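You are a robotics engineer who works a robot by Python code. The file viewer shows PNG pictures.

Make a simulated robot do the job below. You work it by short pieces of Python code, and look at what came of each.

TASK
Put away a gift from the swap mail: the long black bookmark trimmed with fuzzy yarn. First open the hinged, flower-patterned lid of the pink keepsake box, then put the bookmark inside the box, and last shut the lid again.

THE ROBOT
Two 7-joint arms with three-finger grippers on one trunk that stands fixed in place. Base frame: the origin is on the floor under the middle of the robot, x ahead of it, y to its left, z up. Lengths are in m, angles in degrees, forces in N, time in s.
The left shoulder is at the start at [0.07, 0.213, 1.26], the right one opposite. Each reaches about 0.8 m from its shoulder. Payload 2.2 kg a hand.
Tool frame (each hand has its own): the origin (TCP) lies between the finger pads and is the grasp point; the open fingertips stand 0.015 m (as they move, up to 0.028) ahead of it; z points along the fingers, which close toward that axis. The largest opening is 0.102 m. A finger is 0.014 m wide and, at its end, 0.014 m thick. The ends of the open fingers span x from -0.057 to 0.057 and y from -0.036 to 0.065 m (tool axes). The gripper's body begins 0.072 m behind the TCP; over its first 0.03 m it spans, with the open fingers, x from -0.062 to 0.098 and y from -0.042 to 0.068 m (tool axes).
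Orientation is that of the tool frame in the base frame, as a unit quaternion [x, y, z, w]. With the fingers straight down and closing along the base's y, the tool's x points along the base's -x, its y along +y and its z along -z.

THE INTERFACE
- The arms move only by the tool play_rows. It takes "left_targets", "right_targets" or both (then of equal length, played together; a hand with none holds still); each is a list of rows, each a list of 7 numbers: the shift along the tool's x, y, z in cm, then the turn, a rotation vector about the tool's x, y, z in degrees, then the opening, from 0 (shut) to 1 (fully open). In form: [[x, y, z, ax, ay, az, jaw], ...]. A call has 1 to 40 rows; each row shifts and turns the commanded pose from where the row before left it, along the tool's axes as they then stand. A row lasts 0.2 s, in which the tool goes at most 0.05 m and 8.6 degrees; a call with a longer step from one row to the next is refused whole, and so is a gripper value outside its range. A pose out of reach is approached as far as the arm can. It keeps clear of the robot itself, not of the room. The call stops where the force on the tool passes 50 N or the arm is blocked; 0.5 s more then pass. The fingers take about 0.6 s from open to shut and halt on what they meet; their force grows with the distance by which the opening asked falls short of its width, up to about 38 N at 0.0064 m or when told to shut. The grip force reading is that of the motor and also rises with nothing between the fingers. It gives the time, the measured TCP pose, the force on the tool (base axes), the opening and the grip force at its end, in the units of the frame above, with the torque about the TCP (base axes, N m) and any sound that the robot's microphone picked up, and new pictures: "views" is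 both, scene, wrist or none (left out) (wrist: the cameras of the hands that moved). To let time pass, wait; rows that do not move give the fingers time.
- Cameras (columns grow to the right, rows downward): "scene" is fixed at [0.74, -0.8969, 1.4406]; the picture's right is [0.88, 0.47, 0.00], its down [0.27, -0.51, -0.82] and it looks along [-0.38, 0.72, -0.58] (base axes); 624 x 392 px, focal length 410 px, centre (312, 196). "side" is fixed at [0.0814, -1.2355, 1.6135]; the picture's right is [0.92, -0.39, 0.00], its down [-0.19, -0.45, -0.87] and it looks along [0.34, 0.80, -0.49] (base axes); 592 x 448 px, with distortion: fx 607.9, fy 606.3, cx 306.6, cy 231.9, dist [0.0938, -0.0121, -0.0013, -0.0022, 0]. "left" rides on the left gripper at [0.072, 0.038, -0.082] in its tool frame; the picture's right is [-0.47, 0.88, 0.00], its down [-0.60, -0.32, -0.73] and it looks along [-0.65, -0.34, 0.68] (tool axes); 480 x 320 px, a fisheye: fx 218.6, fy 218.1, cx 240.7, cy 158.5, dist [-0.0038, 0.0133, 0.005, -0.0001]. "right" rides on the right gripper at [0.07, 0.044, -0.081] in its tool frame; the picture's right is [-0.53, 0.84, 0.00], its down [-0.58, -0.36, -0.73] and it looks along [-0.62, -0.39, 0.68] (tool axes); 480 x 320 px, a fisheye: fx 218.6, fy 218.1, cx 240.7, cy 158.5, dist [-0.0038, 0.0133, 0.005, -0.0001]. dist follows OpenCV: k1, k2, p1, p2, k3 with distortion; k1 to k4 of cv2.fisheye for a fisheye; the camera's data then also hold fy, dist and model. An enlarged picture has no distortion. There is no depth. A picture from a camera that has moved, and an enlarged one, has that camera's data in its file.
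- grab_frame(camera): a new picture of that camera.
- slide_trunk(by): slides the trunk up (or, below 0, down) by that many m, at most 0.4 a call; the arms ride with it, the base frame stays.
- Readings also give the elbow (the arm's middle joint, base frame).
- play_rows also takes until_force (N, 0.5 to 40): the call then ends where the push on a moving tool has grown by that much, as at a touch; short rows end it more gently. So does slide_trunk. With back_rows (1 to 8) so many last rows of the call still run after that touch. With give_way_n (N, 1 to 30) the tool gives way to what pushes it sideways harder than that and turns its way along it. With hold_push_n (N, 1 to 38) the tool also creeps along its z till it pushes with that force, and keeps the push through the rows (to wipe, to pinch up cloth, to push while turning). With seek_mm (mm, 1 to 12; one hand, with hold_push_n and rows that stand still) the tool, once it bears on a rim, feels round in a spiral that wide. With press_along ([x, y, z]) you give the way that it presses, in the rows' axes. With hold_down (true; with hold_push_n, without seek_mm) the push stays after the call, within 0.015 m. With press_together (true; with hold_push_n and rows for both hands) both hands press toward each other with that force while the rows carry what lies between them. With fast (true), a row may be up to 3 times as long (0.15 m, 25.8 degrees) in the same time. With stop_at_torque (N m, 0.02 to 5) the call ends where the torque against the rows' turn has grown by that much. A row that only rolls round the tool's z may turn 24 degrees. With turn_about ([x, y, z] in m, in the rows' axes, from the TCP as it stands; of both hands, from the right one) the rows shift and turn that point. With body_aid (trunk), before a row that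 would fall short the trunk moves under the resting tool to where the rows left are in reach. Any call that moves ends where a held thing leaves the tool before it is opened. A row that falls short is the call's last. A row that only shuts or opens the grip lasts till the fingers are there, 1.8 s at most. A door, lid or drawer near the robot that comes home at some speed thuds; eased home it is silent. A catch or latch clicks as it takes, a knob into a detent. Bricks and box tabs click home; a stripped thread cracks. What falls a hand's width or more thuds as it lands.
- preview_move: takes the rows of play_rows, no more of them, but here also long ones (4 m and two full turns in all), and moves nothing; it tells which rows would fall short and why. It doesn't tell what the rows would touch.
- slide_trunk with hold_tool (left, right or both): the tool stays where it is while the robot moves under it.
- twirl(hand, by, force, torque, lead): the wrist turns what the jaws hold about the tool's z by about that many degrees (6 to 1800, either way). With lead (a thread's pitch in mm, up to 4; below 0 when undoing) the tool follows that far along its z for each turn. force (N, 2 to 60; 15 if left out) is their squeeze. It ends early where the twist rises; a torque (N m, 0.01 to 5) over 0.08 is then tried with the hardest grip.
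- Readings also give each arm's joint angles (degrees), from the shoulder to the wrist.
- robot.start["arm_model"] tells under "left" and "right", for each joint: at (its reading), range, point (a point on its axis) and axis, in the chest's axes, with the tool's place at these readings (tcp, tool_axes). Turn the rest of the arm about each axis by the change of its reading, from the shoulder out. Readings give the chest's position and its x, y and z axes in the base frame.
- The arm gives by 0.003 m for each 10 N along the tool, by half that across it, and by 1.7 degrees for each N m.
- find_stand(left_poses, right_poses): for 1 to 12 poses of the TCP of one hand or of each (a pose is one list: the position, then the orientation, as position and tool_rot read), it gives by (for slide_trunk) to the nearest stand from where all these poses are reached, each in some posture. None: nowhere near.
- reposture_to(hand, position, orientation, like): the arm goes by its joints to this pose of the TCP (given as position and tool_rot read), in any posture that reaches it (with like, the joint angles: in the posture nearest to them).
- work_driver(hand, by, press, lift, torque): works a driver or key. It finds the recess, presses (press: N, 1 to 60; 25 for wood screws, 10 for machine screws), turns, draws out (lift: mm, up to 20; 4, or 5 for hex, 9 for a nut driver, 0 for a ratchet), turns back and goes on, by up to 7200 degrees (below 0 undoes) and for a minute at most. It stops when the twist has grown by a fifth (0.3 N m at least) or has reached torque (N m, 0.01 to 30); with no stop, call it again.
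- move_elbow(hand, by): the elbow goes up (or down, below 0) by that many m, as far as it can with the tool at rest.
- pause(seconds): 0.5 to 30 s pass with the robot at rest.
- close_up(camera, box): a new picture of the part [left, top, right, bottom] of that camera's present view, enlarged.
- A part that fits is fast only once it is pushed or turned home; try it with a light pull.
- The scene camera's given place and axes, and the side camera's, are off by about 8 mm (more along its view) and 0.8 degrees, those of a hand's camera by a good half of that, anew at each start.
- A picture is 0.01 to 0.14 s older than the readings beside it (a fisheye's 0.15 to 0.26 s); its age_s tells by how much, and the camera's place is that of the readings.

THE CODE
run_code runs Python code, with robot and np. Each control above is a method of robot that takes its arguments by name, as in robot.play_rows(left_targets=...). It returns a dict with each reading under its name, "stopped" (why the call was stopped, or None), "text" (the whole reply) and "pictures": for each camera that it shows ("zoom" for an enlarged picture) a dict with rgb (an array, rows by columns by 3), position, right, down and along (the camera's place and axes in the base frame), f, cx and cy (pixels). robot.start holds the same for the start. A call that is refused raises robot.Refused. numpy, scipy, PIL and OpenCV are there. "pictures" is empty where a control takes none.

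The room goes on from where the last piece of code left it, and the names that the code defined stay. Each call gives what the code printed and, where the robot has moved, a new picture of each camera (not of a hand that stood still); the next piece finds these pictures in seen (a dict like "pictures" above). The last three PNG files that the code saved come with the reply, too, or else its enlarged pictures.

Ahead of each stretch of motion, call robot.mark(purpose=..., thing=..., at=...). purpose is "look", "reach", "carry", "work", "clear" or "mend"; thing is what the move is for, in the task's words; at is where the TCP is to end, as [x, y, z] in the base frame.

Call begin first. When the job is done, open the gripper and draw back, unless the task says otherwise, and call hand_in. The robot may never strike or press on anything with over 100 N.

Request:
begin()

```text
The code runs in /workdir/runs/start0.
time: 0.0
left_position: [0.4765, -0.0182, 1.1961]
left_tool_rot: [-0.001, 1.0, -0.001, 0.0]
left_contact_force: [0.2, -0.4, -1.2]
left_ft_torque: [0.04, 0.0, -0.02]
left_finger_gap: 0.0998
left_finger_force: 0.0
left_joint angles: [105.1, 8.0, -82.5, 76.4, 102.6, -102.5, 70.8]
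left_elbow: [0.3605, 0.2291, 1.3424]
right_position: [0.2984, -0.373, 1.1836]
right_tool_rot: [0.0, 1.0, -0.001, -0.001]
right_contact_force: [0.3, -1.7, -0.7]
right_ft_torque: [0.01, 0.02, 0.01]
right_finger_gap: 0.0998
right_finger_force: 0.1
right_joint angles: [55.6, 91.9, -25.7, 127.3, -69.9, 112.6, -139.9]
right_elbow: [0.0874, -0.5146, 1.2785]
trunk travel left (down, up): [-0.798, 0.142]
chest position: [0.0008, -0.0009, 1.2595]
chest axes: [[1.0, -0.0002, 0.0], [0.0002, 1.0, 0.0], [0.0, 0.0, 1.0]]
at 0 s; pictures: scene, right, left, side
```

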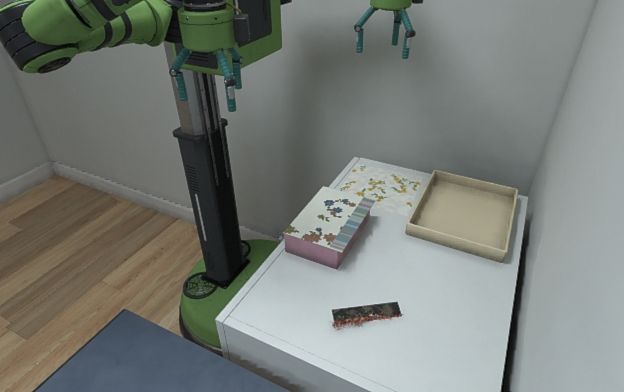

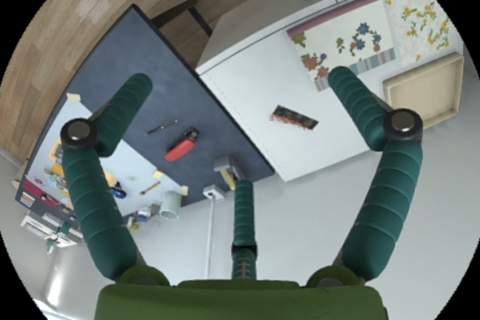

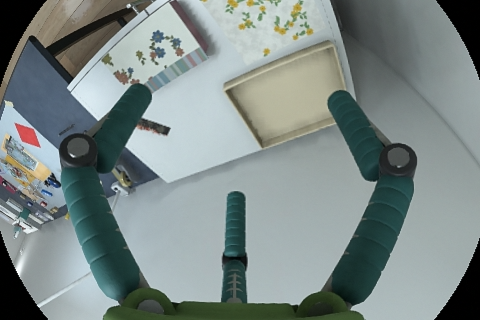

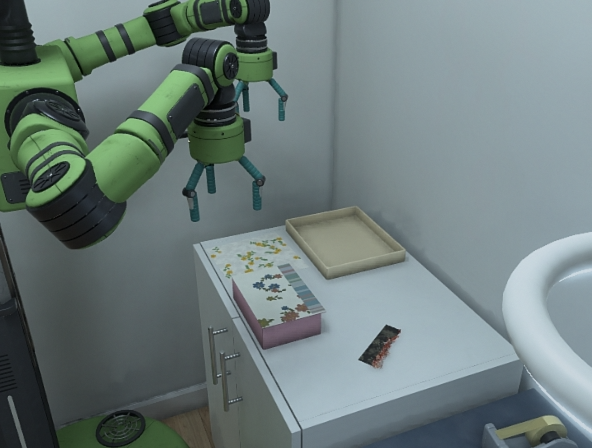

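```python
from PIL import Image
print(robot.start.keys())
print(robot.start['arm_model'])
for k,v in robot.start['pictures'].items():
    print(k,{a:b for a,b in v.items() if a!='rgb'})
z1=robot.close_up(camera='scene',box=[270,170,400,280])['pictures']['zoom']
z2=robot.close_up(camera='side',box=[220,250,340,360])['pictures']['zoom']
z3=robot.close_up(camera='scene',box=[315,280,420,345])['pictures']['zoom']
print({a:b for a,b in z1.items() if a!='rgb'}, z1['rgb'].shape)
```

```text
dict_keys(['stopped', 'text', 'time', 'left_position', 'left_tool_rot', 'left_contact_force', 'left_ft_torque', 'left_finger_gap', 'left_finger_force', 'left_joint angles', 'left_elbow', 'right_position', 'right_tool_rot', 'right_contact_force', 'right_ft_torque', 'right_finger_gap', 'right_finger_force', 'right_joint angles', 'right_elbow', 'trunk travel left (down, up)', 'chest position', 'chest axes', 'pictures', 'arm_model'])
{'left': {'at': [105.09, 8.03, -82.54, 76.45, 102.56, -102.53, 70.85], 'range': [[-66.0, 170.0], [-23.0, 147.0], [-147.0, 147.0], [2.0, 144.0], [-164.0, 164.0], [-115.0, 115.0], [-172.0, 172.0]], 'point': [[0.07, 0.1462, 0.0], [0.07, 0.2133, 0.0], [0.1565, 0.2259, 0.0233], [0.3612, 0.2272, 0.0824], [0.4159, 0.1556, 0.1078], [0.4767, -0.0189, 0.149], [0.4767, -0.0189, 0.094]], 'axis': [[0.0, -1.0, 0.0], [-0.2603, 0.0, 0.9655], [-0.9561, -0.1397, -0.2577], [0.2756, -0.1286, -0.9526], [-0.3211, 0.9217, -0.2174], [-0.9443, -0.3291, -0.0005], [-0.0006, 0.0002, 1.0]], 'slides': [False, False, False, False, False, False, False], 'tcp': [0.4768, -0.019, -0.0645], 'tool_axes': [[-1.0, -0.0011, -0.0006], [-0.0011, 1.0, -0.0002], [0.0006, -0.0002, -1.0]]}, 'right': {'at': [55.56, 91.86, -25.7, 127.31, -69.94, 112.63, -139.86], 'range': [[-66.0, 170.0], [-23.0, 147.0], [-147.0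, 147.0], [2.0, 144.0], [-164.0, 164.0], [-115.0, 115.0], [-172.0, 172.0]], 'point': [[0.07, -0.1462, 0.0], [0.07, -0.2133, 0.0], [0.0676, -0.3037, 0.0017], [0.0868, -0.5151, 0.0198], [0.1642, -0.4852, 0.0632], [0.2978, -0.3727, 0.1361], [0.2978, -0.3727, 0.0811]], 'axis': [[0.0, -1.0, 0.0], [-0.5655, 0.0, -0.8248], [-0.0268, -0.9995, 0.0183], [-0.4975, 0.0292, 0.867], [0.7058, 0.5946, 0.385], [-0.6443, 0.7648, 0.0], [0.0002, 0.0002, -1.0]], 'slides': [False, False, False, False, False, False, False], 'tcp': [0.2979, -0.3726, -0.0774], 'tool_axes': [[-1.0, 0.0005, -0.0002], [0.0005, 1.0, 0.0002], [0.0002, 0.0002, -1.0]]}}
scene {'position': array([ 0.74  , -0.8969,  1.4406]), 'right': array([0.8844, 0.4668, 0.    ]), 'down': array([ 0.2697, -0.511 , -0.8162]), 'along': array([-0.381 ,  0.7218, -0.5778]), 'f': 410.4, 'cx': 312.0, 'cy': 196.0, 'age_s': 0.104}
right {'position': array([ 0.2289, -0.3282,  1.2633]), 'right': array([5.346e-01, 8.452e-01, 2.000e-04]), 'down': array([ 0.5754, -0.3642,  0.7323]), 'along': array([ 0.6189, -0.3913, -0.6811]), 'f': 218.6, 'cx': 240.7, 'cy': 158.5, 'fy': 218.1, 'dist': array([-0.0038,  0.0133,  0.005 , -0.0001]), 'model': 'fisheye', 'age_s': 0.242}
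left {'position': array([0.4036, 0.0211, 1.2785]), 'right': array([ 0.4634,  0.8862, -0.0016]), 'down': array([ 0.6043, -0.3147,  0.732 ]), 'along': array([ 0.6482, -0.3402, -0.6813]), 'f': 218.6, 'cx': 240.7, 'cy': 158.5, 'fy': 218.1, 'dist': array([-0.0038,  0.0133,  0.005 , -0.0001]), 'model': 'fisheye', 'age_s': 0.231}
side {'position': array([ 0.0814, -1.2355,  1.6135]), 'right': array([ 0.9211, -0.3893,  0.    ]), 'down': array([-0.1903, -0.4503, -0.8724]), 'along': array([ 0.3396,  0.8036, -0.4888]), 'f': 607.9, 'cx': 306.6, 'cy': 231.9, 'fy': 606.3, 'dist': array([ 0.0938, -0.0121, -0.0013, -0.0022,  0.    ]), 'model': 'radial', 'age_s': 0.073}
{'position': array([ 0.74  , -0.8969,  1.4406]), 'right': array([0.8844, 0.4668, 0.    ]), 'down': array([ 0.2697, -0.511 , -0.8162]), 'along': array([-0.381 ,  0.7218, -0.5778]), 'f': 1462.5, 'cx': 230.0, 'cy': 92.7, 'age_s': 0.104} (392, 624, 3)
at 0 s; pictures: 002_zoom.png, 003_zoom.png, 004_zoom.png
```

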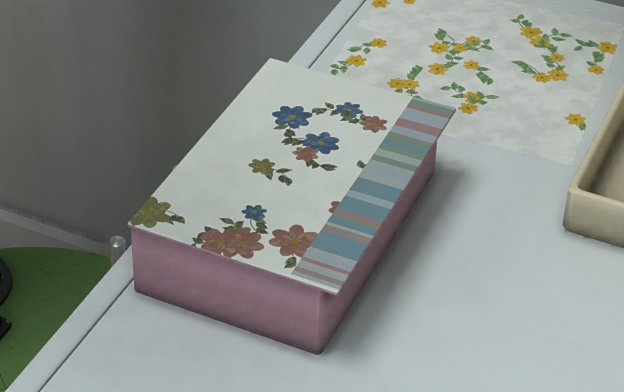

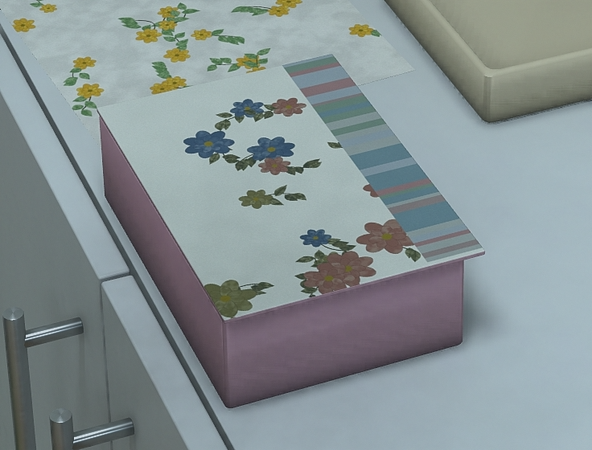

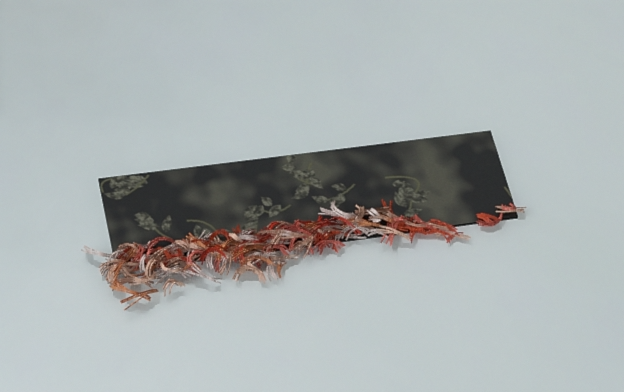

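```python
z4=robot.close_up(camera='side',box=[345,315,415,375])['pictures']['zoom']
z5=robot.close_up(camera='right',box=[250,0,410,140])['pictures']['zoom']
z6=robot.close_up(camera='left',box=[80,0,230,140])['pictures']['zoom']
for z in (z2,z3,z4,z5,z6): print({a:b for a,b in z.items() if a!='rgb'}, z['rgb'].shape)
```

```text
{'position': array([ 0.0814, -1.2355,  1.6135]), 'right': array([ 0.9211, -0.3893,  0.    ]), 'down': array([-0.1903, -0.4503, -0.8724]), 'along': array([ 0.3396,  0.8036, -0.4888]), 'f': 2490.2, 'cx': 404.5, 'cy': -74.2, 'age_s': 0.073} (450, 592, 3)
{'position': array([ 0.74  , -0.8969,  1.4406]), 'right': array([0.8844, 0.4668, 0.    ]), 'down': array([ 0.2697, -0.511 , -0.8162]), 'along': array([-0.381 ,  0.7218, -0.5778]), 'f': 2438.9, 'cx': -17.8, 'cy': -496.3, 'age_s': 0.104} (392, 624, 3)
{'position': array([ 0.0814, -1.2355,  1.6135]), 'right': array([ 0.9211, -0.3893,  0.    ]), 'down': array([-0.1903, -0.4503, -0.8724]), 'along': array([ 0.3396,  0.8036, -0.4888]), 'f': 4583.1, 'cx': -255.8, 'cy': -626.5, 'age_s': 0.073} (450, 592, 3)
{'position': array([ 0.2289, -0.3282,  1.2633]), 'right': array([5.346e-01, 8.452e-01, 2.000e-04]), 'down': array([ 0.5754, -0.3642,  0.7323]), 'along': array([ 0.6189, -0.3913, -0.6811]), 'f': 397.0, 'cx': -17.1, 'cy': 489.9, 'age_s': 0.242} (480, 480, 3)
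{'position': array([0.4036, 0.0211, 1.2785]), 'right': array([ 0.4634,  0.8862, -0.0016]), 'down': array([ 0.6043, -0.3147,  0.732 ]), 'along': array([ 0.6482, -0.3402, -0.6813]), 'f': 435.1, 'cx': 501.2, 'cy': 506.0, 'age_s': 0.231} (480, 480, 3)
at 0 s; pictures: 005_zoom.png, 006_zoom.png, 007_zoom.png
```

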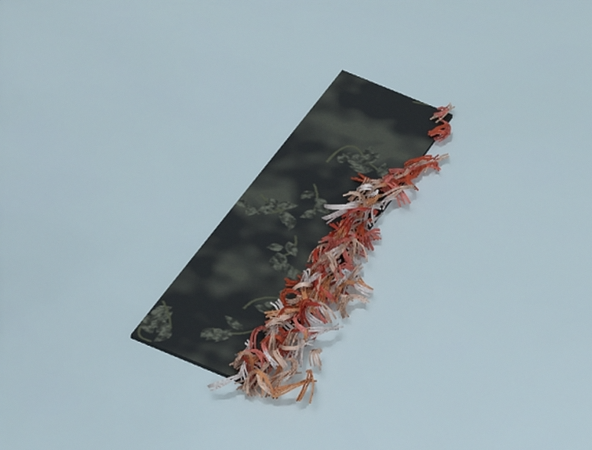

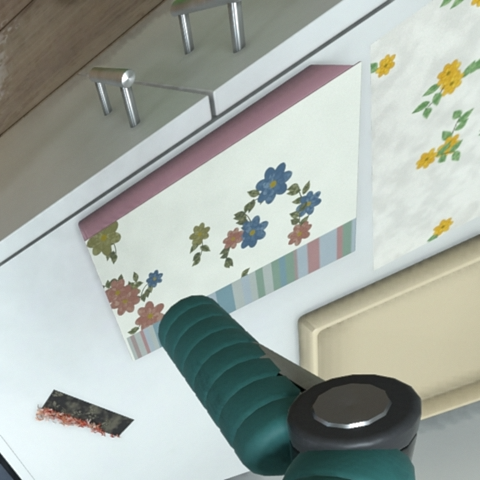

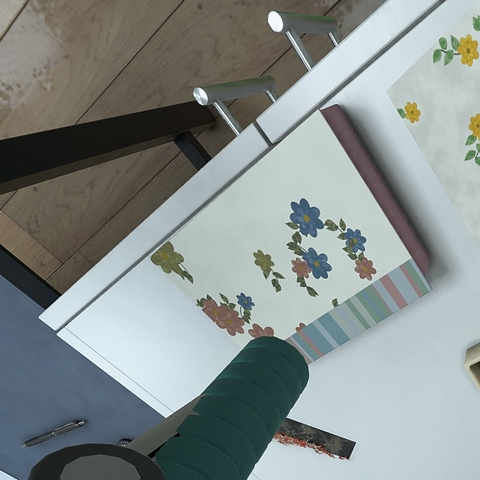

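```python
import cv2
from scipy.spatial.transform import Rotation as Rot
np.set_printoptions(precision=4,suppress=True,linewidth=150)
def ray(c,u,v):
    fx=c['f'];fy=c.get('fy',fx)
    K=np.array([[fx,0,c['cx']],[0,fy,c['cy']],[0,0,1.]])
    p=np.array([[[u,v]]],float)
    if c.get('model')=='fisheye': x,y=cv2.fisheye.undistortPoints(p,K,np.array(c['dist']))[0,0]
    elif c.get('model')=='radial': x,y=cv2.undistortPoints(p,K,np.array(c['dist']))[0,0]
    else: x,y=(u-c['cx'])/fx,(v-c['cy'])/fy
    d=x*np.array(c['right'])+y*np.array(c['down'])+np.array(c['along'])
    return np.array(c['position']),d/np.linalg.norm(d)
def proj(c,P):
    P=np.atleast_2d(P)-c['position']
    X=np.stack([P@c['right'],P@c['down'],P@c['along']],1)
    fx=c['f'];fy=c.get('fy',fx)
    K=np.array([[fx,0,c['cx']],[0,fy,c['cy']],[0,0,1.]])
    if c.get('model')=='fisheye': return cv2.fisheye.projectPoints(X[None],np.zeros(3),np.zeros(3),K,np.array(c['dist']))[0][0]
    return cv2.projectPoints(X,np.zeros(3),np.zeros(3),K,np.array(c.get('dist',np.zeros(5))))[0][:,0]
def tri(obs):
    A=np.zeros((3,3));b=np.zeros(3);rs=[]
    for c,u,v in obs:
        o,d=ray(c,u,v);M=np.eye(3)-np.outer(d,d);A+=M;b+=M@o;rs.append((o,M))
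    P=np.linalg.solve(A,b)
    return P,np.array([np.linalg.norm(M@(P-o)) for o,M in rs])
def onz(c,u,v,z):
    o,d=ray(c,u,v);return o+d*(z-o[2])/d[2]
pts={
'lid_hR':[(z1,129,223),(z2,225,320),(z5,86,237),(z6,150,257)],
'lid_hL':[(z1,271,58),(z2,97,107),(z5,361,63),(z6,320,110)],
'lid_fL':[(z1,455,109),(z2,332,54),(z5,355,251),(z6,431,290)],
'lid_fR':[(z1,336,292),(z2,485,251),(z5,135,360)],
'bot_hR':[(z1,135,291),(z2,228,408),(z5,79,224)],
'bot_fR':[(z1,321,355),(z2,463,343)],
'blue':[(z1,292,117),(z2,209,144),(z5,273,183),(z6,307,217)],
'bmA':[(z3,98,179),(z4,131,337),(z5,54,390)],
'bmB':[(z3,490,130),(z4,343,70),(z5,134,420),(z6,356,442)],
'bmC':[(z3,518,217),(z4,453,115),(z5,119,437),(z6,349,460)],
}
for k,o in pts.items(): print(k,*tri(o), tri(o[:2])[0], tri(o[2:])[0] if len(o)==4 else '')
```

```text
lid_hR [ 0.371  -0.3139  0.8556] [0.0079 0.0048 0.0077 0.0053] [ 0.3712 -0.3288  0.8663] [ 0.3717 -0.3092  0.8596]
lid_hL [ 0.3689 -0.1121  0.858 ] [0.0089 0.0035 0.0055 0.0052] [ 0.3677 -0.1298  0.8675] [ 0.3714 -0.1086  0.8607]
lid_fL [ 0.5075 -0.1108  0.8589] [0.0087 0.0046 0.0055 0.0058] [ 0.5044 -0.1298  0.8687] [ 0.5093 -0.1073  0.8624]
lid_fR [ 0.5088 -0.3116  0.856 ] [0.0072 0.0067 0.0063] [ 0.5077 -0.3284  0.8682] 
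bot_hR [ 0.3711 -0.3118  0.7986] [0.0076 0.0049 0.0064] [ 0.3716 -0.3265  0.8097] 
bot_fR [ 0.4985 -0.3238  0.8096] [0.0009 0.0009] [ 0.4985 -0.3238  0.8096] 
blue [ 0.4131 -0.1693  0.8576] [0.0087 0.0045 0.006  0.005 ] [ 0.4119 -0.1874  0.8682] [ 0.4147 -0.1655  0.8608]
bmA [ 0.5344 -0.4129  0.798 ] [0.0062 0.0053 0.005 ] [ 0.5329 -0.4252  0.8094] 
bmB [ 0.6432 -0.3355  0.8   ] [0.0072 0.0045 0.0044 0.0054] [ 0.6385 -0.3493  0.811 ] [ 0.6447 -0.3327  0.8014]
bmC [ 0.6625 -0.3651  0.8002] [0.0075 0.0043 0.0055 0.0065] [ 0.6573 -0.378   0.8102] [ 0.6632 -0.3613  0.8036]
at 0 s; pictures: none, as the robot has not moved
```

```python
g1=robot.close_up(camera='scene',box=[150,0,280,120])['pictures']['zoom']
g2=robot.close_up(camera='side',box=[165,100,285,230])['pictures']['zoom']
g3=robot.close_up(camera='scene',box=[335,0,440,66])['pictures']['zoom']
```

```text
at 0 s; pictures: 008_zoom.png, 009_zoom.png, 010_zoom.png
```

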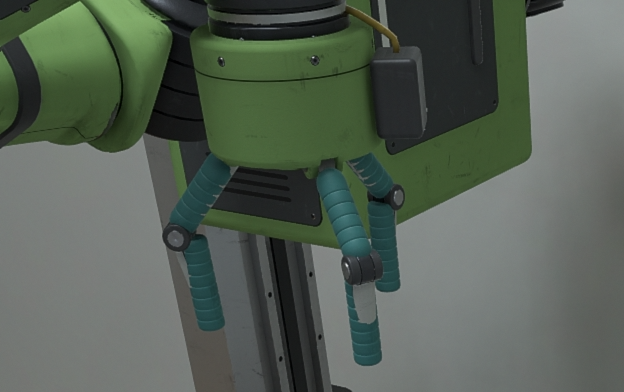

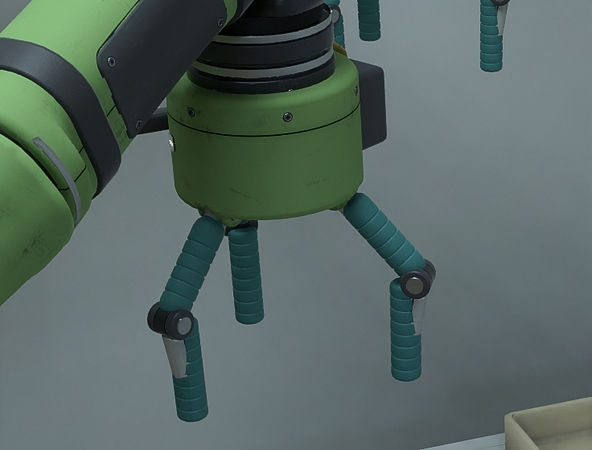

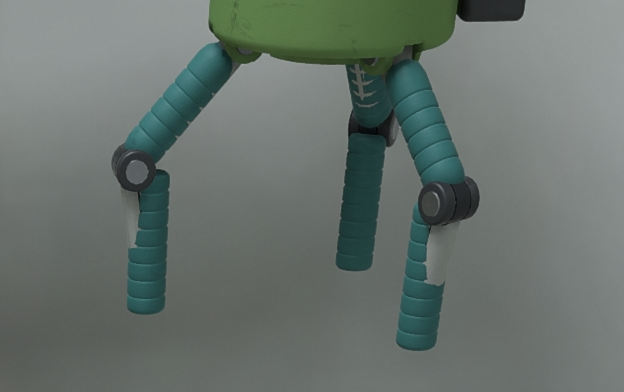

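```python
from scipy.optimize import least_squares
S=robot.start
def pose(r,h): return np.array(r[h+'_position']),Rot.from_quat(r[h+'_tool_rot']).as_matrix()
FT={'A':np.array([0,0.058,0.015]),'B':np.array([0.0502,-0.029,0.015]),'C':np.array([-0.0502,-0.029,0.015])}
pr,Rr=pose(S,'right');pl,Rl=pose(S,'left')
for c,n in ((z1,'scene'),(z3,'scene'),(g1,'scene'),(g3,'scene'),(z2,'side'),(z4,'side'),(g2,'side'),(z5,'right'),(z6,'left')): c['name']=n
known=[(g1,211,327,pr+Rr@FT['B']),(g1,368,360,pr+Rr@FT['C']),(g1,388,288,pr+Rr@FT['A']),
(g2,193,416,pr+Rr@FT['B']),(g2,406,376,pr+Rr@FT['C']),(g2,249.5,319,pr+Rr@FT['A']),
(g3,146,309,pl+Rl@FT['B']),(g3,416,345,pl+Rl@FT['C']),(g3,354,266,pl+Rl@FT['A']),
(g2,370,37,pl+Rl@FT['A']),(g2,491,68,pl+Rl@FT['C'])]
for c,u,v,P in known: print(c['name'],proj(c,P)[0]-[u,v])
names=['scene','side','right','left']
def corr(c,x):
    i=names.index(c['name']);t=x[6*i:6*i+3];w=x[6*i+3:6*i+6]
    M=np.stack([c['right'],c['down'],c['along']],1)
    M2=M@Rot.from_rotvec(w).as_matrix()
    d=dict(c);d['position']=c['position']+M@t;d['right'],d['down'],d['along']=M2.T
    return d
def rres(c,u,v,P):
    o,d=ray(c,u,v);e=P-o;return np.cross(d,e)
def BA(pts,known):
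    keys=list(pts)
    def f(x):
        r=[]
        for i in range(4):
            s=1 if i<2 else 0.55
            r+=list(x[6*i:6*i+3]/(np.array([.005,.005,.009])*s));r+=list(x[6*i+3:6*i+6]/(np.radians(0.5)*s))
        for c,u,v,P in known: r+=list(rres(corr(c,x),u,v,P)/0.001)
        for j,k in enumerate(keys):
            for c,u,v in pts[k]: r+=list(rres(corr(c,x),u,v,x[24+3*j:27+3*j])/0.0007)
        return np.array(r)
    x0=np.concatenate([np.zeros(24)]+[tri(pts[k])[0] for k in keys])
    s=least_squares(f,x0,x_scale=0.01,loss='soft_l1')
    cov=np.linalg.inv(s.jac.T@s.jac);sd=np.sqrt(np.diag(cov))
    print('cost',s.cost);print(s.x[:24].reshape(4,6))
    out={}
    for j,k in enumerate(keys):
        out[k]=s.x[24+3*j:27+3*j];print(k,out[k],sd[24+3*j:27+3*j],tri([(corr(c,s.x),u,v) for c,u,v in pts[k]])[1])
    return s.x[:24],out
X,P3=BA(pts,known)
e1=robot.close_up(camera='side',box=[290,290,340,345])['pictures']['zoom']
e2=robot.close_up(camera='scene',box=[275,215,315,260])['pictures']['zoom']
e3=robot.close_up(camera='right',box=[262,95,328,140])['pictures']['zoom']
```

```text
scene [28.1915  0.6295]
scene [28.1947  4.699 ]
scene [26.9732  2.8153]
side [ 2.2163 -1.7577]
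side [ 2.3736 -1.1632]
side [ 3.3823 -0.5321]
scene [46.7736  7.374 ]
scene [48.1799 10.9801]
scene [46.5299  9.3261]
side [3.1931 0.3911]
side [ 2.6505 -0.2898]
cost 16.163965847412932
[[ 0.0089  0.0033 -0.0007  0.0009  0.0061  0.0082]
 [-0.0027 -0.0006  0.0049  0.0002  0.0033 -0.001 ]
 [-0.0013  0.0051  0.0067 -0.002  -0.0001 -0.003 ]
 [-0.0002 -0.0012  0.005   0.0015 -0.0019  0.0025]]
lid_hR [ 0.3773 -0.3134  0.8548] [0.0013 0.0017 0.0017] [0.0005 0.0013 0.0022 0.0006]
lid_hL [ 0.3757 -0.1113  0.8556] [0.0012 0.002  0.0017] [0.0002 0.0006 0.0006 0.0001]
lid_fL [ 0.5145 -0.1107  0.8562] [0.0012 0.0019 0.0017] [0.0003 0.0004 0.0006 0.0003]
lid_fR [ 0.5164 -0.3122  0.8554] [0.0014 0.0018 0.0019] [0.0008 0.0008 0.0007]
bot_hR [ 0.3786 -0.3123  0.7986] [0.0014 0.0018 0.0019] [0.0005 0.0005 0.0005]
bot_fR [ 0.507  -0.3099  0.7979] [0.0014 0.0021 0.0022] [0.0001 0.0001]
blue [ 0.4196 -0.1689  0.8555] [0.0012 0.0018 0.0016] [0.0001 0.0005 0.0003 0.0003]
bmA [ 0.5412 -0.414   0.7989] [0.0015 0.0017 0.0021] [0.0001 0.0001 0.0001]
bmB [ 0.6487 -0.3365  0.7987] [0.0016 0.0018 0.0022] [0.0006 0.0003 0.001  0.0007]
bmC [ 0.6678 -0.3662  0.7991] [0.0017 0.0018 0.0022] [0.0002 0.0005 0.0003 0.0007]
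at 0 s; pictures: 011_zoom.png, 012_zoom.png, 013_zoom.png
```

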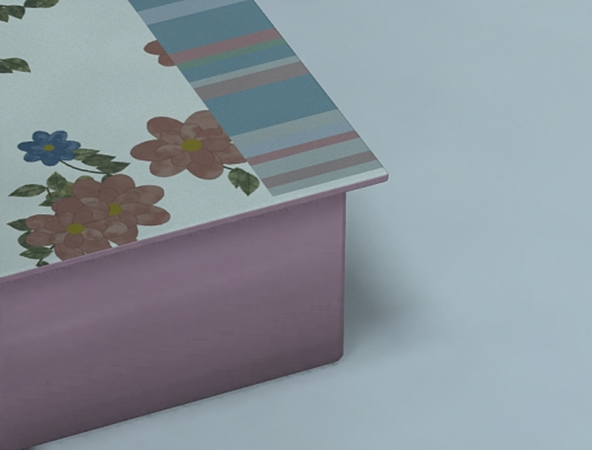

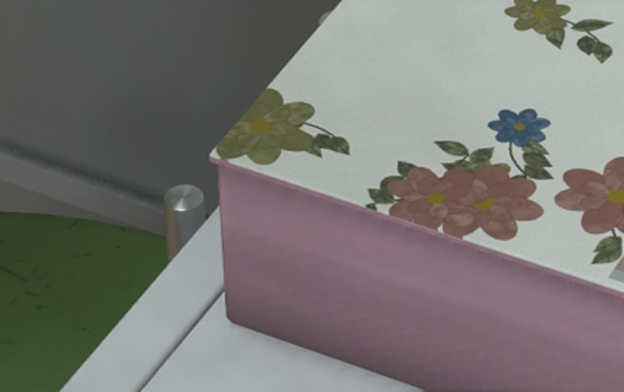

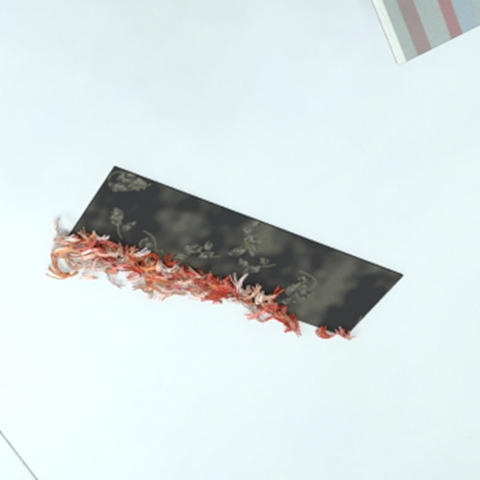

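```python
e4=robot.close_up(camera='side',box=[355,348,385,371])['pictures']['zoom']
e5=robot.close_up(camera='scene',box=[380,298,410,322])['pictures']['zoom']
e6=robot.close_up(camera='scene',box=[325,305,355,335])['pictures']['zoom']
for n,e in (('a',e4),('b',e5),('c',e6)):
    Image.fromarray((255*(e['rgb']/255.)**0.55).astype(np.uint8)).save(n+'.png'); print(e['f'])
```

```text
9519.7
6566.4
5362.5
at 0 s; pictures: a.png, b.png, c.png
```

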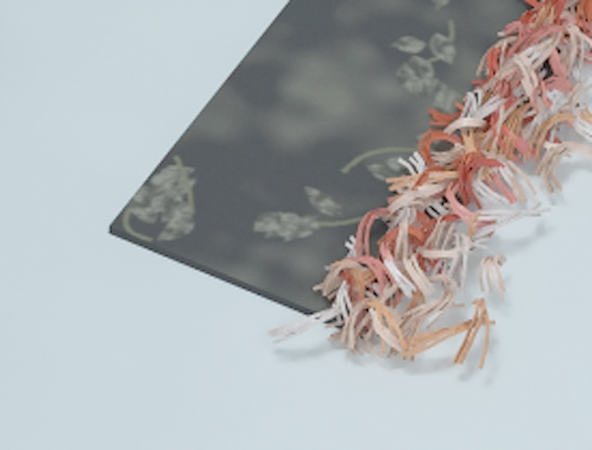

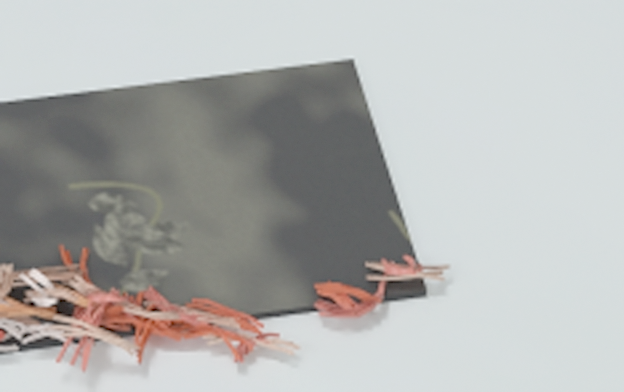

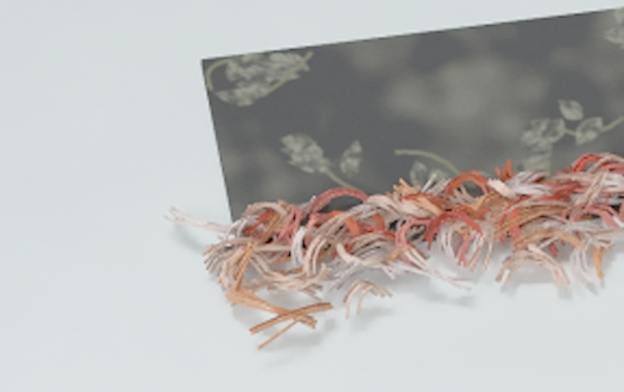

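```python
from scipy.spatial.transform import Slerp
def Rx(a): return Rot.from_euler('x',a,degrees=True).as_matrix()
def Ry(a): return Rot.from_euler('y',a,degrees=True).as_matrix()
def Rz(a): return Rot.from_euler('z',a,degrees=True).as_matrix()
DOWN=np.diag([-1.,1,-1])
def P7(p,R): return [float(v) for v in list(p)+list(Rot.from_matrix(R).as_quat())]
H=np.array([0.3765,-0.111,0.8545])
tilt=30
RL0=Rx(-(90-tilt))@DOWN
Rf=0.026
# finger A axis passes under lid corner
d=RL0[:,2]
cA=np.array([0.513,-0.111,0.8535-0.007/np.cos(np.radians(tilt))-0.003])
tipA=cA+d*0.016
pL0=tipA-RL0@np.array([0,Rf,0.028])
print(pL0,tipA, pL0+RL0@np.array([0.866*Rf,-0.5*Rf,0.028]))
def lidpose(a,p0=None,R0=None):
    p0=pL0 if p0 is None else p0;R0=RL0 if R0 is None else R0
    M=Ry(-a);return H+M@(p0-H),M@R0
bmA,bmB,bmC=P3['bmA'],P3['bmB'],P3['bmC']
bc=(bmA+bmC)/2;ang=np.degrees(np.arctan2(*(bmB-bmA)[[1,0]]));print(bc,ang)
RRp=Rz(ang-180)@DOWN;print(RRp)
RRb=Rz(-90)@DOWN
LP=[P7(*lidpose(a)) for a in (0,30,60,100)]
RP=[P7([bc[0],bc[1],0.826],RRp),P7([bc[0],bc[1],0.92],RRp),P7([0.44,-0.22,0.93],RRb),P7([0.44,-0.22,0.83],RRb)]
print(robot.find_stand(left_poses=LP)['text'])
print(robot.find_stand(right_poses=RP)['text'])
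print(robot.find_stand(left_poses=LP,right_poses=RP)['text'])
def row(p0,R0,p1,R1,j):
    return [float(v) for v in list(100*R0.T@(p1-p0))+list(np.degrees(Rot.from_matrix(R0.T@R1).as_rotvec()))+[j]]
rows=[row(pl,Rl,pL0,RL0,0.4)]+[row(*lidpose(a),*lidpose(a+20),0.4) for a in range(0,100,20)]
print(robot.preview_move(left_targets=rows))
```

```text
[ 0.513  -0.1136  0.8709] [ 0.513  -0.1249  0.8344] [ 0.4905 -0.1444  0.8682]
[ 0.6045 -0.3901  0.799 ] 35.774648372823826
[[ 0.8113  0.5846  0.    ]
 [ 0.5846 -0.8113  0.    ]
 [ 0.      0.     -1.    ]]
by: -0.2
by: None
by: None
{'stopped': None, 'text': 'every row is in reach', 'every row is in reach': '', 'pictures': {}}
at 0 s; pictures: scene, side
```

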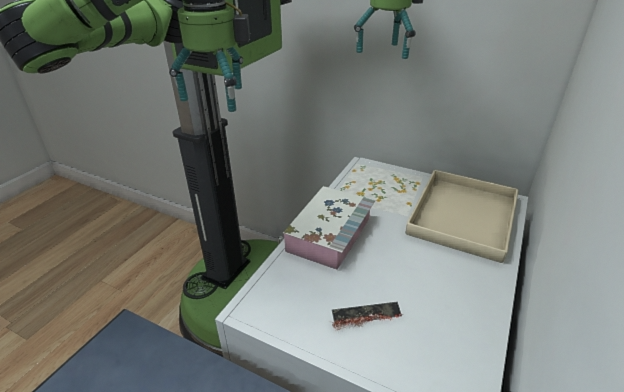

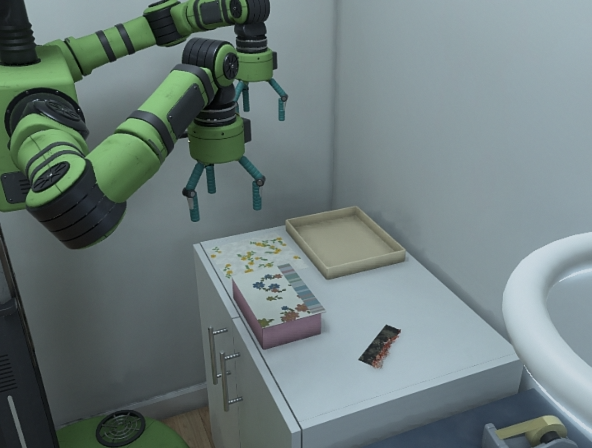

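```python
for p in RP: print(np.array(p),robot.find_stand(right_poses=[p])['text'])
pg=bc-RRp[:,1]*0.0083; pg[2]=0.826
print(pg,robot.find_stand(right_poses=[P7(pg,RRp)])['text'])
AM=S['arm_model']
def fk(h,q,full=False):
    m=AM[h];R=np.eye(3);t=np.zeros(3);pts=[]
    for i in range(7):
        p=np.array(m['point'][i]);a=np.array(m['axis'][i]);a=a/np.linalg.norm(a)
        pts.append(R@p+t)
        Ri=Rot.from_rotvec(a*np.radians(q[i]-m['at'][i])).as_matrix()
        t=t+R@(p-Ri@p);R=R@Ri
    P=R@np.array(m['tcp'])+t;Q=R@np.array(m['tool_axes']).T
    return (P,Q,np.array(pts)) if full else (P,Q)
def ik(h,p,R,q0,cz,w=2e-5):
    rg=np.array(AM[h]['range']);c=np.array([0,0,cz])
    def f(q):
        P,Q=fk(h,q);return np.concatenate([P+c-p,0.2*Rot.from_matrix(Q.T@R).as_rotvec(),w*(q-q0)])
    s=least_squares(f,np.clip(q0,rg[:,0]+1.01,rg[:,1]-1.01),bounds=(rg[:,0]+1,rg[:,1]-1))
    return s.x,np.linalg.norm(s.fun[:6]),fk(h,s.x,True)[2][3]+c
for e in (2,10,20,30,40,50):
    q=np.array(AM['right']['at']);q[3]=e;pp=fk('right',q,True)[2];print(e,np.linalg.norm(pp[5]-pp[1]))
for cz in (1.16,1.11,1.06):
    q=np.array(AM['right']['at']);p0=pr+[0,0,cz-1.26]
    for s in np.linspace(0,1,7)[1:]:
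        q,e,el=ik('right',p0+(pg+[0,0,0.04]-p0)*s,Rz((ang-180)*s)@DOWN,q,cz)
    print(cz,q.round(0),e,el)
    q,e,el=ik('right',pg,RRp,q,cz);print(q.round(0),e,el)
    q,e,el=ik('right',np.array([.44,-.22,.92]),RRb,q,cz);print(q.round(0),e,el)
    q,e,el=ik('right',np.array([.44,-.22,.83]),RRb,q,cz);print(q.round(0),e,el)
print(robot.preview_move(right_targets=[row(pr,Rr,pg,RRp,0.6)])['text'])
```

```text
[ 0.6045 -0.3901  0.826   0.9517  0.3071  0.      0.    ] by: None
[ 0.6045 -0.3901  0.92    0.9517  0.3071  0.      0.    ] by: None
[ 0.44   -0.22    0.93    0.7071  0.7071  0.      0.    ] by: 0.0
[ 0.44   -0.22    0.83    0.7071  0.7071  0.      0.    ] by: 0.0
[ 0.5996 -0.3834  0.826 ] by: None
2 0.5808501313179663
10 0.5827405617405963
20 0.581117672457661
30 0.5750791385093094
40 0.564671141161924
50 0.5499733013368899
1.16 [  67.   33.  -46.   42. -125.   94.  -36.] 1.3419630743283878e-05 [ 0.3208 -0.3602  1.0745]
[  65.   31.  -47.   36. -126.   89.  -38.] 4.167705793989836e-06 [ 0.3229 -0.3488  1.0628]
[  56.   47.  -51.  112. -107.  109.  -36.] 1.171295836388105e-05 [ 0.2626 -0.4195  1.0497]
[  47.   47.  -56.  108. -117.   98.  -40.] 2.268118584120979e-06 [ 0.2434 -0.4176  1.0188]
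1.11 [  72.   35.  -50.   46. -121.  100.  -33.] 1.0563657760631285e-05 [ 0.3218 -0.3699  1.0482]
[  69.   34.  -50.   43. -122.   95.  -35.] 1.2174884670749573e-06 [ 0.3205 -0.3649  1.0323]
[  64.   47.  -51.  112. -100.  113.  -33.] 1.0429437648901355e-05 [ 0.2754 -0.4202  1.0279]
[  54.   49.  -57.  111. -110.  102.  -37.] 2.4653189441466803e-06 [ 0.2547 -0.4239  0.9946]
1.06 [  80.   37.  -57.   46. -115.  103.  -32.] 9.780579570710901e-06 [ 0.3243 -0.375   1.0298]
[  75.   37.  -57.   46. -115.   98.  -32.] 7.219004135262292e-07 [ 0.3214 -0.375   1.0109]
[ 76.  49. -57. 111. -91. 114. -31.] 9.496968748698197e-06 [ 0.2845 -0.4236  1.0209]
[  65.   51.  -62.  113. -101.  103.  -33.] 2.607876400528964e-06 [ 0.2663 -0.4313  0.9846]
right hand would fall short: row 1 (row 1: the arm is stretched; short by 0.019 m and 5.0 degrees; the last pose is in reach with the trunk moved by -0.05 m; with body_aid the robot looks for a place from which the rows are in reach)
at 0 s; pictures: scene, side
```

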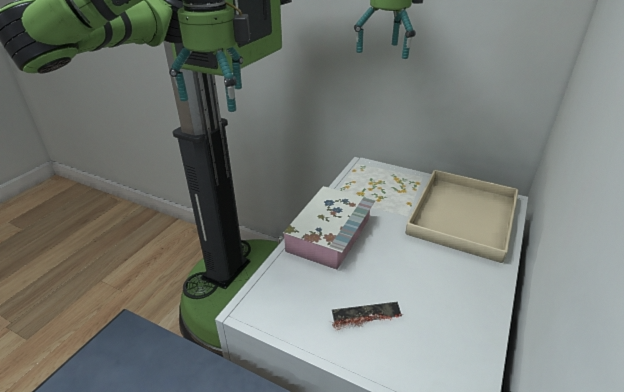

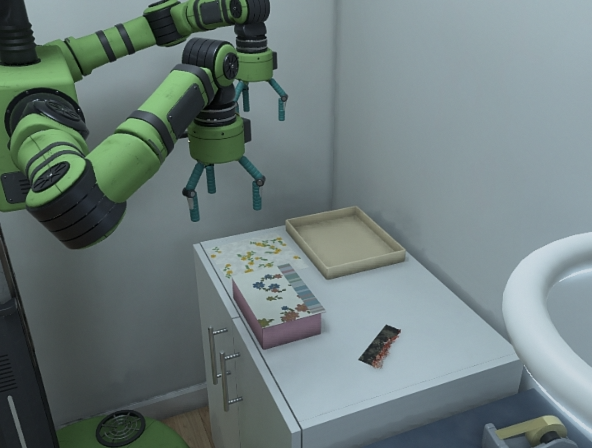

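```python
sc=dict(S['pictures']['scene']);sc['name']='scene';sc=corr(sc,X)
sd=dict(S['pictures']['side']);sd['name']='side';sd=corr(sd,X)
print('wall',onz(sc,55,177,0),onz(sc,190,224,0))
print('tray',[onz(sc,u,v,0.835) for u,v in ((407,222),(435,171),(518,189),(507,254))])
print('table',[onz(sc,u,v,0.798) for u,v in ((217,318),(356,157),(528,198))],onz(sd,521,360,.798))
cz=1.15
q=np.array(AM['left']['at']);p0=pl+[0,0,cz-1.26]
pre=pL0-RL0[:,2]*0.045
for s in np.linspace(0,1,5)[1:]:
    q,e,el=ik('left',p0+(pre-p0)*s,Rx(-60*s)@DOWN,q,cz);print(q.round(0),round(e,4),el)
for a in range(0,111,20):
    q,e,el=ik('left',*lidpose(a),q,cz);print(a,q.round(0),round(e,4),el,fk('left',q,True)[2][5]+[0,0,cz])
e1['name']='side';c=corr(e1,X)
def ony(c,u,v,y):
    o,d=ray(c,u,v);return o+d*(y-o[1])/d[1]
print([ony(c,u,v,-0.3122) for u,v in ((387,173),(387,181))],[ony(c,u,v,-0.311) for u,v in ((346,193),(343,355))])
```

```text
wall [-1.7796  0.3417  0.    ] [-0.6672  0.3657  0.    ]
tray [array([ 0.6019, -0.1297,  0.835 ]), array([0.6058, 0.1257, 0.835 ]), array([0.8194, 0.1347, 0.835 ]), array([ 0.8216, -0.1386,  0.835 ])]
table [array([ 0.3553, -0.5305,  0.798 ]), array([0.3577, 0.1594, 0.798 ]), array([0.8515, 0.164 , 0.798 ])] [ 0.8383 -0.5356  0.798 ]
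[ 96.  16. -80.  85.  99. -88.  70.] 0.0 [0.3659 0.2687 1.184 ]
[ 84.  22. -78.  90.  97. -73.  66.] 0.0 [0.3592 0.3007 1.1278]
[ 72.  25. -74.  89.  97. -58.  55.] 0.0 [0.3422 0.3175 1.0672]
[ 57.  24. -67.  81. 105. -50.  34.] 0.0 [0.3164 0.3095 1.0024]
0 [ 56.  17. -69.  75. 103. -47.  32.] 0.0 [0.3216 0.275  0.993 ] [0.513  0.0713 0.9776]
20 [ 56.  23. -70.  94.  82. -38.  41.] 0.0 [0.3146 0.3081 0.9985] [0.4627 0.0713 1.0169]
40 [ 50.  26. -65. 110.  54. -38.  49.] 0.0 [0.2933 0.3222 0.9767] [0.402  0.0713 1.0366]
60 [ 40.  26. -62. 124.  30. -40.  48.] 0.0 [0.2612 0.3245 0.943 ] [0.3381 0.0713 1.0343]
80 [ 28.  26. -63. 132.   7. -36.  40.] 0.0 [0.2159 0.3245 0.9089] [0.279  0.0713 1.0103]
100 [ 15.  27. -64. 134. -15. -24.  29.] 0.0 [0.1538 0.3261 0.8816] [0.2316 0.0713 0.9676]
[array([ 0.517 , -0.3122,  0.8553]), array([ 0.517 , -0.3122,  0.8528])] [array([ 0.5063, -0.311 ,  0.8514]), array([ 0.5062, -0.311 ,  0.7998])]
at 0 s; pictures: none, as the robot has not moved
```

```python
w1=robot.close_up(camera='side',box=[90,360,230,448])['pictures']['zoom'];w1['name']='side'
w2=robot.close_up(camera='scene',box=[30,130,230,256])['pictures']['zoom'];w2['name']='scene'
w3=robot.close_up(camera='side',box=[0,0,380,290])['pictures']['zoom'];w3['name']='side'
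```

```text
at 0 s; pictures: 029_zoom.png, 030_zoom.png, 031_zoom.png
```

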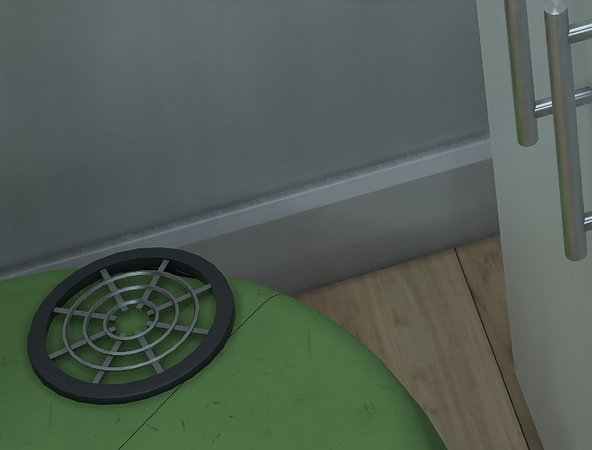

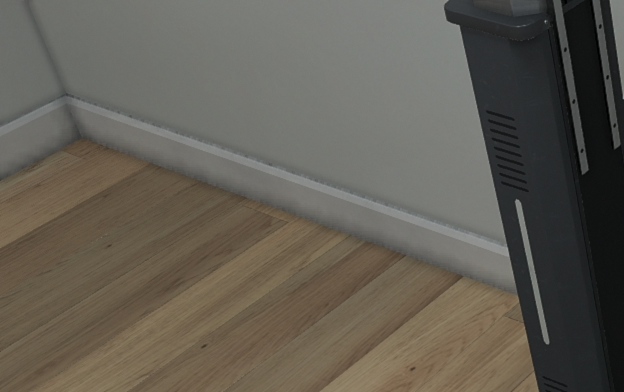

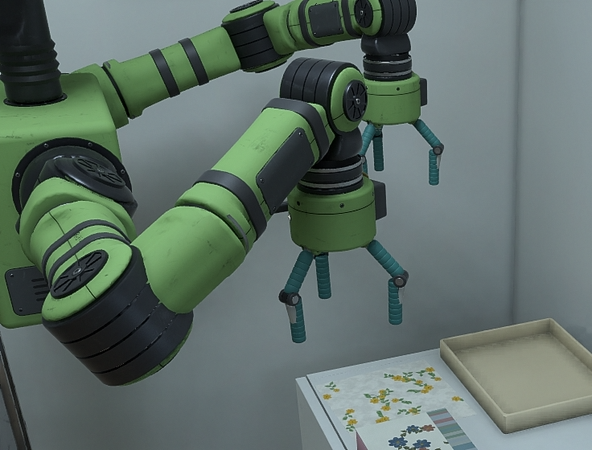

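```python
c=corr(w1,X);a=onz(c,310,291,0);b=onz(c,497,233,0);print(a,b)
t=ony(c,490,158,b[1]);print(t,onz(c,489,138,t[2]))
c=corr(w2,X);print(onz(c,80,138,0),onz(c,515,295,0))
c=corr(w3,X);print(ony(c,516,150,0.41),ony(c,516,150,0.39))
```

```text
[0.2333 0.3816 0.    ] [0.3905 0.385  0.    ]
[0.3911 0.385  0.0836] [0.3964 0.4081 0.0836]
[-1.8064  0.3641  0.    ] [-0.6364  0.3732  0.    ]
[0.8711 0.41   1.0597] [0.8615 0.39   1.0664]
at 0 s; pictures: none, as the robot has not moved
```

```python
def sm(s): s=np.clip(s,0,1);return s*s*(3-2*s)
LIDU=0.1385   # hinge to free edge
def lidhand(a,gap=0.0,du=0.0):
    s=np.clip((a-8)/92,0,1.1)
    t=30-20*s;psi=55*s
    Rloc=Rz(-psi)@Rx(-(90-t))@DOWN
    k=sm((a-8)/40)
    c=np.array([LIDU-0.0015-0.003*k+du,-0.003*k,-0.001-0.007/np.cos(np.radians(t))-gap])
    ploc=c-Rloc@np.array([0,Rf,0.028-0.016])
    M=Ry(-a);return H+M@ploc,M@Rloc
q=np.array([56,17,-69,75,103,-47,32.])
for a in range(0,111,10):
    p,R=lidhand(a);q,e,el=ik('left',p,R,q,cz);print(a,q.round(0),round(e,4),el,p,R[:,2])
```

```text
0 [ 56.  17. -69.  75. 103. -47.  33.] 0.0 [0.3225 0.2754 0.9946] [ 0.5135 -0.1136  0.8739] [ 0.    -0.866 -0.5  ]
10 [ 57.  20. -70.  84.  97. -43.  34.] 0.0 [0.3211 0.2927 1.0002] [ 0.508  -0.1134  0.8975] [ 0.0678 -0.8696 -0.4891]
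20 [ 58.  22. -69.  88.  97. -43.  25.] 0.0 [0.3211 0.3005 1.0046] [ 0.4977 -0.1129  0.9196] [ 0.0532 -0.8809 -0.4702]
30 [ 59.  23. -68.  92.  95. -45.  18.] 0.0 [0.3226 0.3074 1.0118] [ 0.4837 -0.1129  0.9393] [ 0.0348 -0.881  -0.4719]
40 [ 61.  24. -69.  97.  93. -46.  14.] 0.0 [0.3256 0.3137 1.0219] [ 0.4667 -0.1129  0.9563] [ 0.0206 -0.8694 -0.4937]
50 [ 64.  26. -70. 103.  89. -48.  11.] 0.0 [0.3296 0.319  1.0349] [ 0.4478 -0.1122  0.9707] [ 0.018  -0.8461 -0.5327]
60 [ 67.  26. -72. 109.  84. -50.  11.] 0.0 [0.3344 0.3222 1.0498] [ 0.4269 -0.1114  0.9819] [ 0.033  -0.8112 -0.5838]
70 [ 71.  26. -74. 116.  77. -54.  13.] 0.0 [0.3401 0.3212 1.0652] [ 0.4043 -0.1107  0.9896] [ 0.0696 -0.765  -0.6403]
80 [ 74.  25. -76. 122.  69. -59.  17.] 0.0 [0.3471 0.3139 1.0802] [ 0.3807 -0.1102  0.9934] [ 0.1292 -0.708  -0.6942]
90 [ 78.  22. -79. 128.  61. -67.  22.] 0.0 [0.3557 0.2976 1.0947] [ 0.3567 -0.1099  0.9932] [ 0.2109 -0.641  -0.738 ]
100 [ 81.  16. -83. 134.  54. -76.  28.] 0.0 [0.3649 0.2693 1.1091] [ 0.3329 -0.1098  0.989 ] [ 0.3111 -0.5649 -0.7643]
110 [ 84.   8. -88. 137.  47. -87.  35.] 0.0 [0.3712 0.2281 1.1206] [ 0.31   -0.1099  0.9806] [ 0.4256 -0.4876 -0.7623]
at 0 s; pictures: none, as the robot has not moved
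```

```python
CMD={}
def show(r,hs=('left','right')):
    print('t',r['time'],'stopped',r['stopped'],'chest',r.get('chest position'))
    for k,v in r.items():
        if any(k.startswith(h) for h in hs) or 'sound' in k: print(' ',k,v)
def mkrows(start,path):
    rows=[];p0,R0=start
    for p,R,j in path: rows.append(row(p0,R0,p,R,float(j)));p0,R0=p,R
    return rows
def play(left=None,right=None,**kw):
    a={}
    for h,path in (('left',left),('right',right)):
        if path is not None: a[h+'_targets']=mkrows(CMD[h],path)
    r=robot.play_rows(**a,**kw)
    for h,path in (('left',left),('right',right)):
        if path is not None:
            CMD[h]=(path[-1][0].copy(),path[-1][1].copy()) if r['stopped'] is None else pose(r,h)
            p,R=pose(r,h);print(h,'err',p-path[-1][0],np.degrees(Rot.from_matrix(R@path[-1][1].T).as_rotvec()))
    print(r['text'])
    return r
def slerp(R0,R1,s): return R0@Rot.from_rotvec(s*Rot.from_matrix(R0.T@R1).as_rotvec()).as_matrix()
def bez(P,s):
    P=[np.array(p,float) for p in P]
    while len(P)>1: P=[a+(b-a)*s for a,b in zip(P[:-1],P[1:])]
    return P[0]
pin,Rin=lidhand(0,gap=0.003)
pre=pin-Rin[:,2]*0.04
robot.mark(purpose='reach',thing='lid of the pink keepsake box',at=[float(v) for v in pin])
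r=robot.slide_trunk(by=-0.11)
print(r['text'])
CMD={h:pose(r,h) for h in ('left','right')}
p0,R0=CMD['left']
N=14
path=[(bez([p0,pre-Rin[:,2]*0.04,pre],sm(i/N)),slerp(R0,Rin,sm(i/N)),1-0.63*sm(i/N*1.3)) for i in range(1,N+1)]
pv=robot.preview_move(left_targets=mkrows(CMD['left'],path))['text'];print(pv)
if 'every row' in pv: r=play(left=path)
```

```text
time: 2.0
left_position: [0.4772, -0.0192, 1.0867]
left_tool_rot: [-0.001, 1.0, -0.001, 0.001]
left_contact_force: [-0.5, -0.3, -0.3]
left_ft_torque: [0.01, -0.03, -0.02]
left_finger_gap: 0.0998
left_finger_force: 0.1
left_joint angles: [105.3, 8.0, -82.6, 76.3, 102.8, -102.5, 70.8]
left_elbow: [0.3606, 0.2252, 1.229]
right_position: [0.2978, -0.3724, 1.0733]
right_tool_rot: [0.0, 1.0, -0.001, 0.0]
right_contact_force: [0.6, 0.2, -0.4]
right_ft_torque: [-0.01, -0.05, 0.03]
right_finger_gap: 0.0998
right_finger_force: 0.1
right_joint angles: [52.5, 91.9, -22.4, 127.2, -69.8, 112.7, -139.8]
right_elbow: [0.0864, -0.5148, 1.1701]
trunk travel left (down, up): [-0.688, 0.252]
chest position: [-0.0006, 0.0006, 1.1495]
chest axes: [[1.0, 0.0, 0.0004], [0.0, 1.0, -0.0001], [-0.0004, 0.0001, 1.0]]
every row is in reach
left err [-0.0013  0.0001 -0.0011] [ 0.2544  0.2978 -0.1719]
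time: 5.4
left_position: [0.5122, -0.0789, 0.8898]
left_tool_rot: [0.0, 0.867, -0.498, -0.003]
left_contact_force: [0.7, -0.2, -0.6]
left_ft_torque: [-0.04, -0.01, -0.04]
left_finger_gap: 0.0367
left_finger_force: 0.2
left_joint angles: [57.3, 23.0, -68.0, 80.2, 105.6, -49.5, 33.6]
left_elbow: [0.322, 0.3047, 1.0039]
right_position: [0.2979, -0.3732, 1.0737]
right_tool_rot: [0.0, 1.0, -0.001, -0.001]
right_contact_force: [-0.4, -0.2, -0.2]
right_ft_torque: [-0.02, -0.02, -0.02]
right_finger_gap: 0.0998
right_finger_force: 0.1
right_joint angles: [52.5, 92.0, -22.5, 127.2, -69.8, 112.6, -139.9]
right_elbow: [0.0893, -0.5135, 1.1707]
left joints allow a turn about the tool's z of: [200.0, -170.0]
trunk travel left (down, up): [-0.688, 0.252]
chest position: [-0.0002, 0.0005, 1.1495]
chest axes: [[1.0, 0.0, 0.0], [0.0, 1.0, 0.0], [0.0, 0.0, 1.0]]
at 5 s; pictures: scene, right, left, side
```

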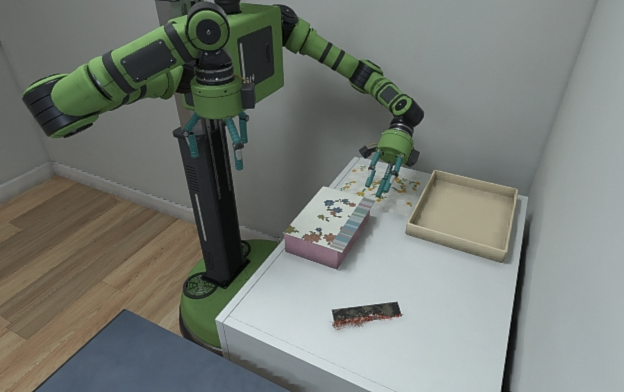

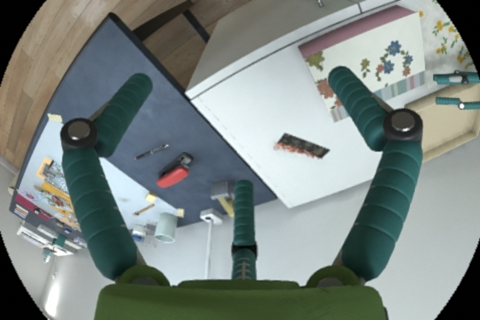

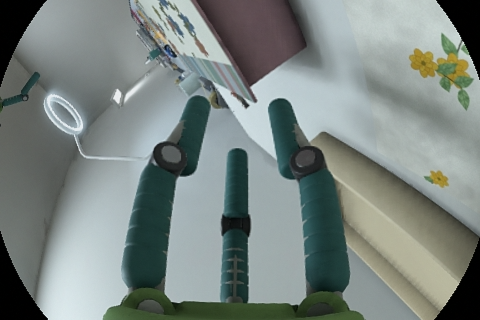

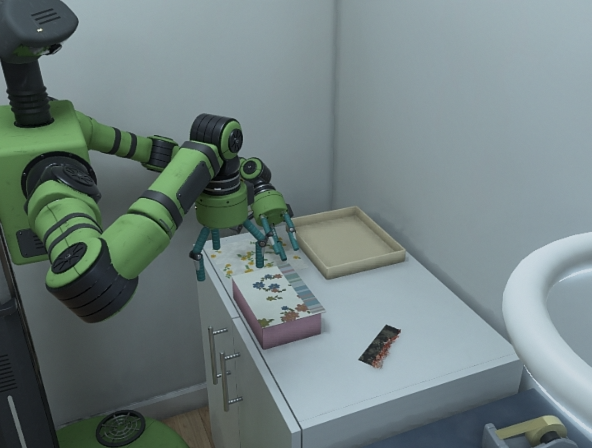

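```python
def zoom(cam,box):
    z=robot.close_up(camera=cam,box=box)['pictures']['zoom'];z['name']=cam;return z
def fing(p,R,Rr_,ext):
    out=[]
    for a in (90,-30,210):
        c=np.array([Rr_*np.cos(np.radians(a)),Rr_*np.sin(np.radians(a)),ext])
        out.append([p+R@(c+0.007*np.array([np.cos(t),np.sin(t),0])) for t in np.linspace(0,2*np.pi,17)])
    return out
def overlay(z,lines,fn):
    c=corr(z,X);im=z['rgb'].copy()
    for L in lines:
        uv=proj(c,np.array(L))
        if len(uv)==1: cv2.circle(im,tuple(int(round(v)) for v in uv[0]),2,(255,0,0),-1)
        else: cv2.polylines(im,[np.round(uv).astype(np.int32)],False,(255,0,0),1)
    Image.fromarray(im).save(fn)
r1=r
h1=zoom('left',[170,20,330,180]);h2=zoom('scene',[345,160,415,215]);h3=zoom('side',[250,225,320,280])
lines=fing(*pose(r,'left'),0.0367/2+0.007,0.028)+[[P3['lid_fL']],[[0.5045,-0.1115,0.853],[0.5045,-0.1115,0.798]]]
for z,n in ((h1,'a'),(h2,'b'),(h3,'c')): overlay(z,lines,n+'.png')
```

```text
at 5 s; pictures: a.png, b.png, c.png
```

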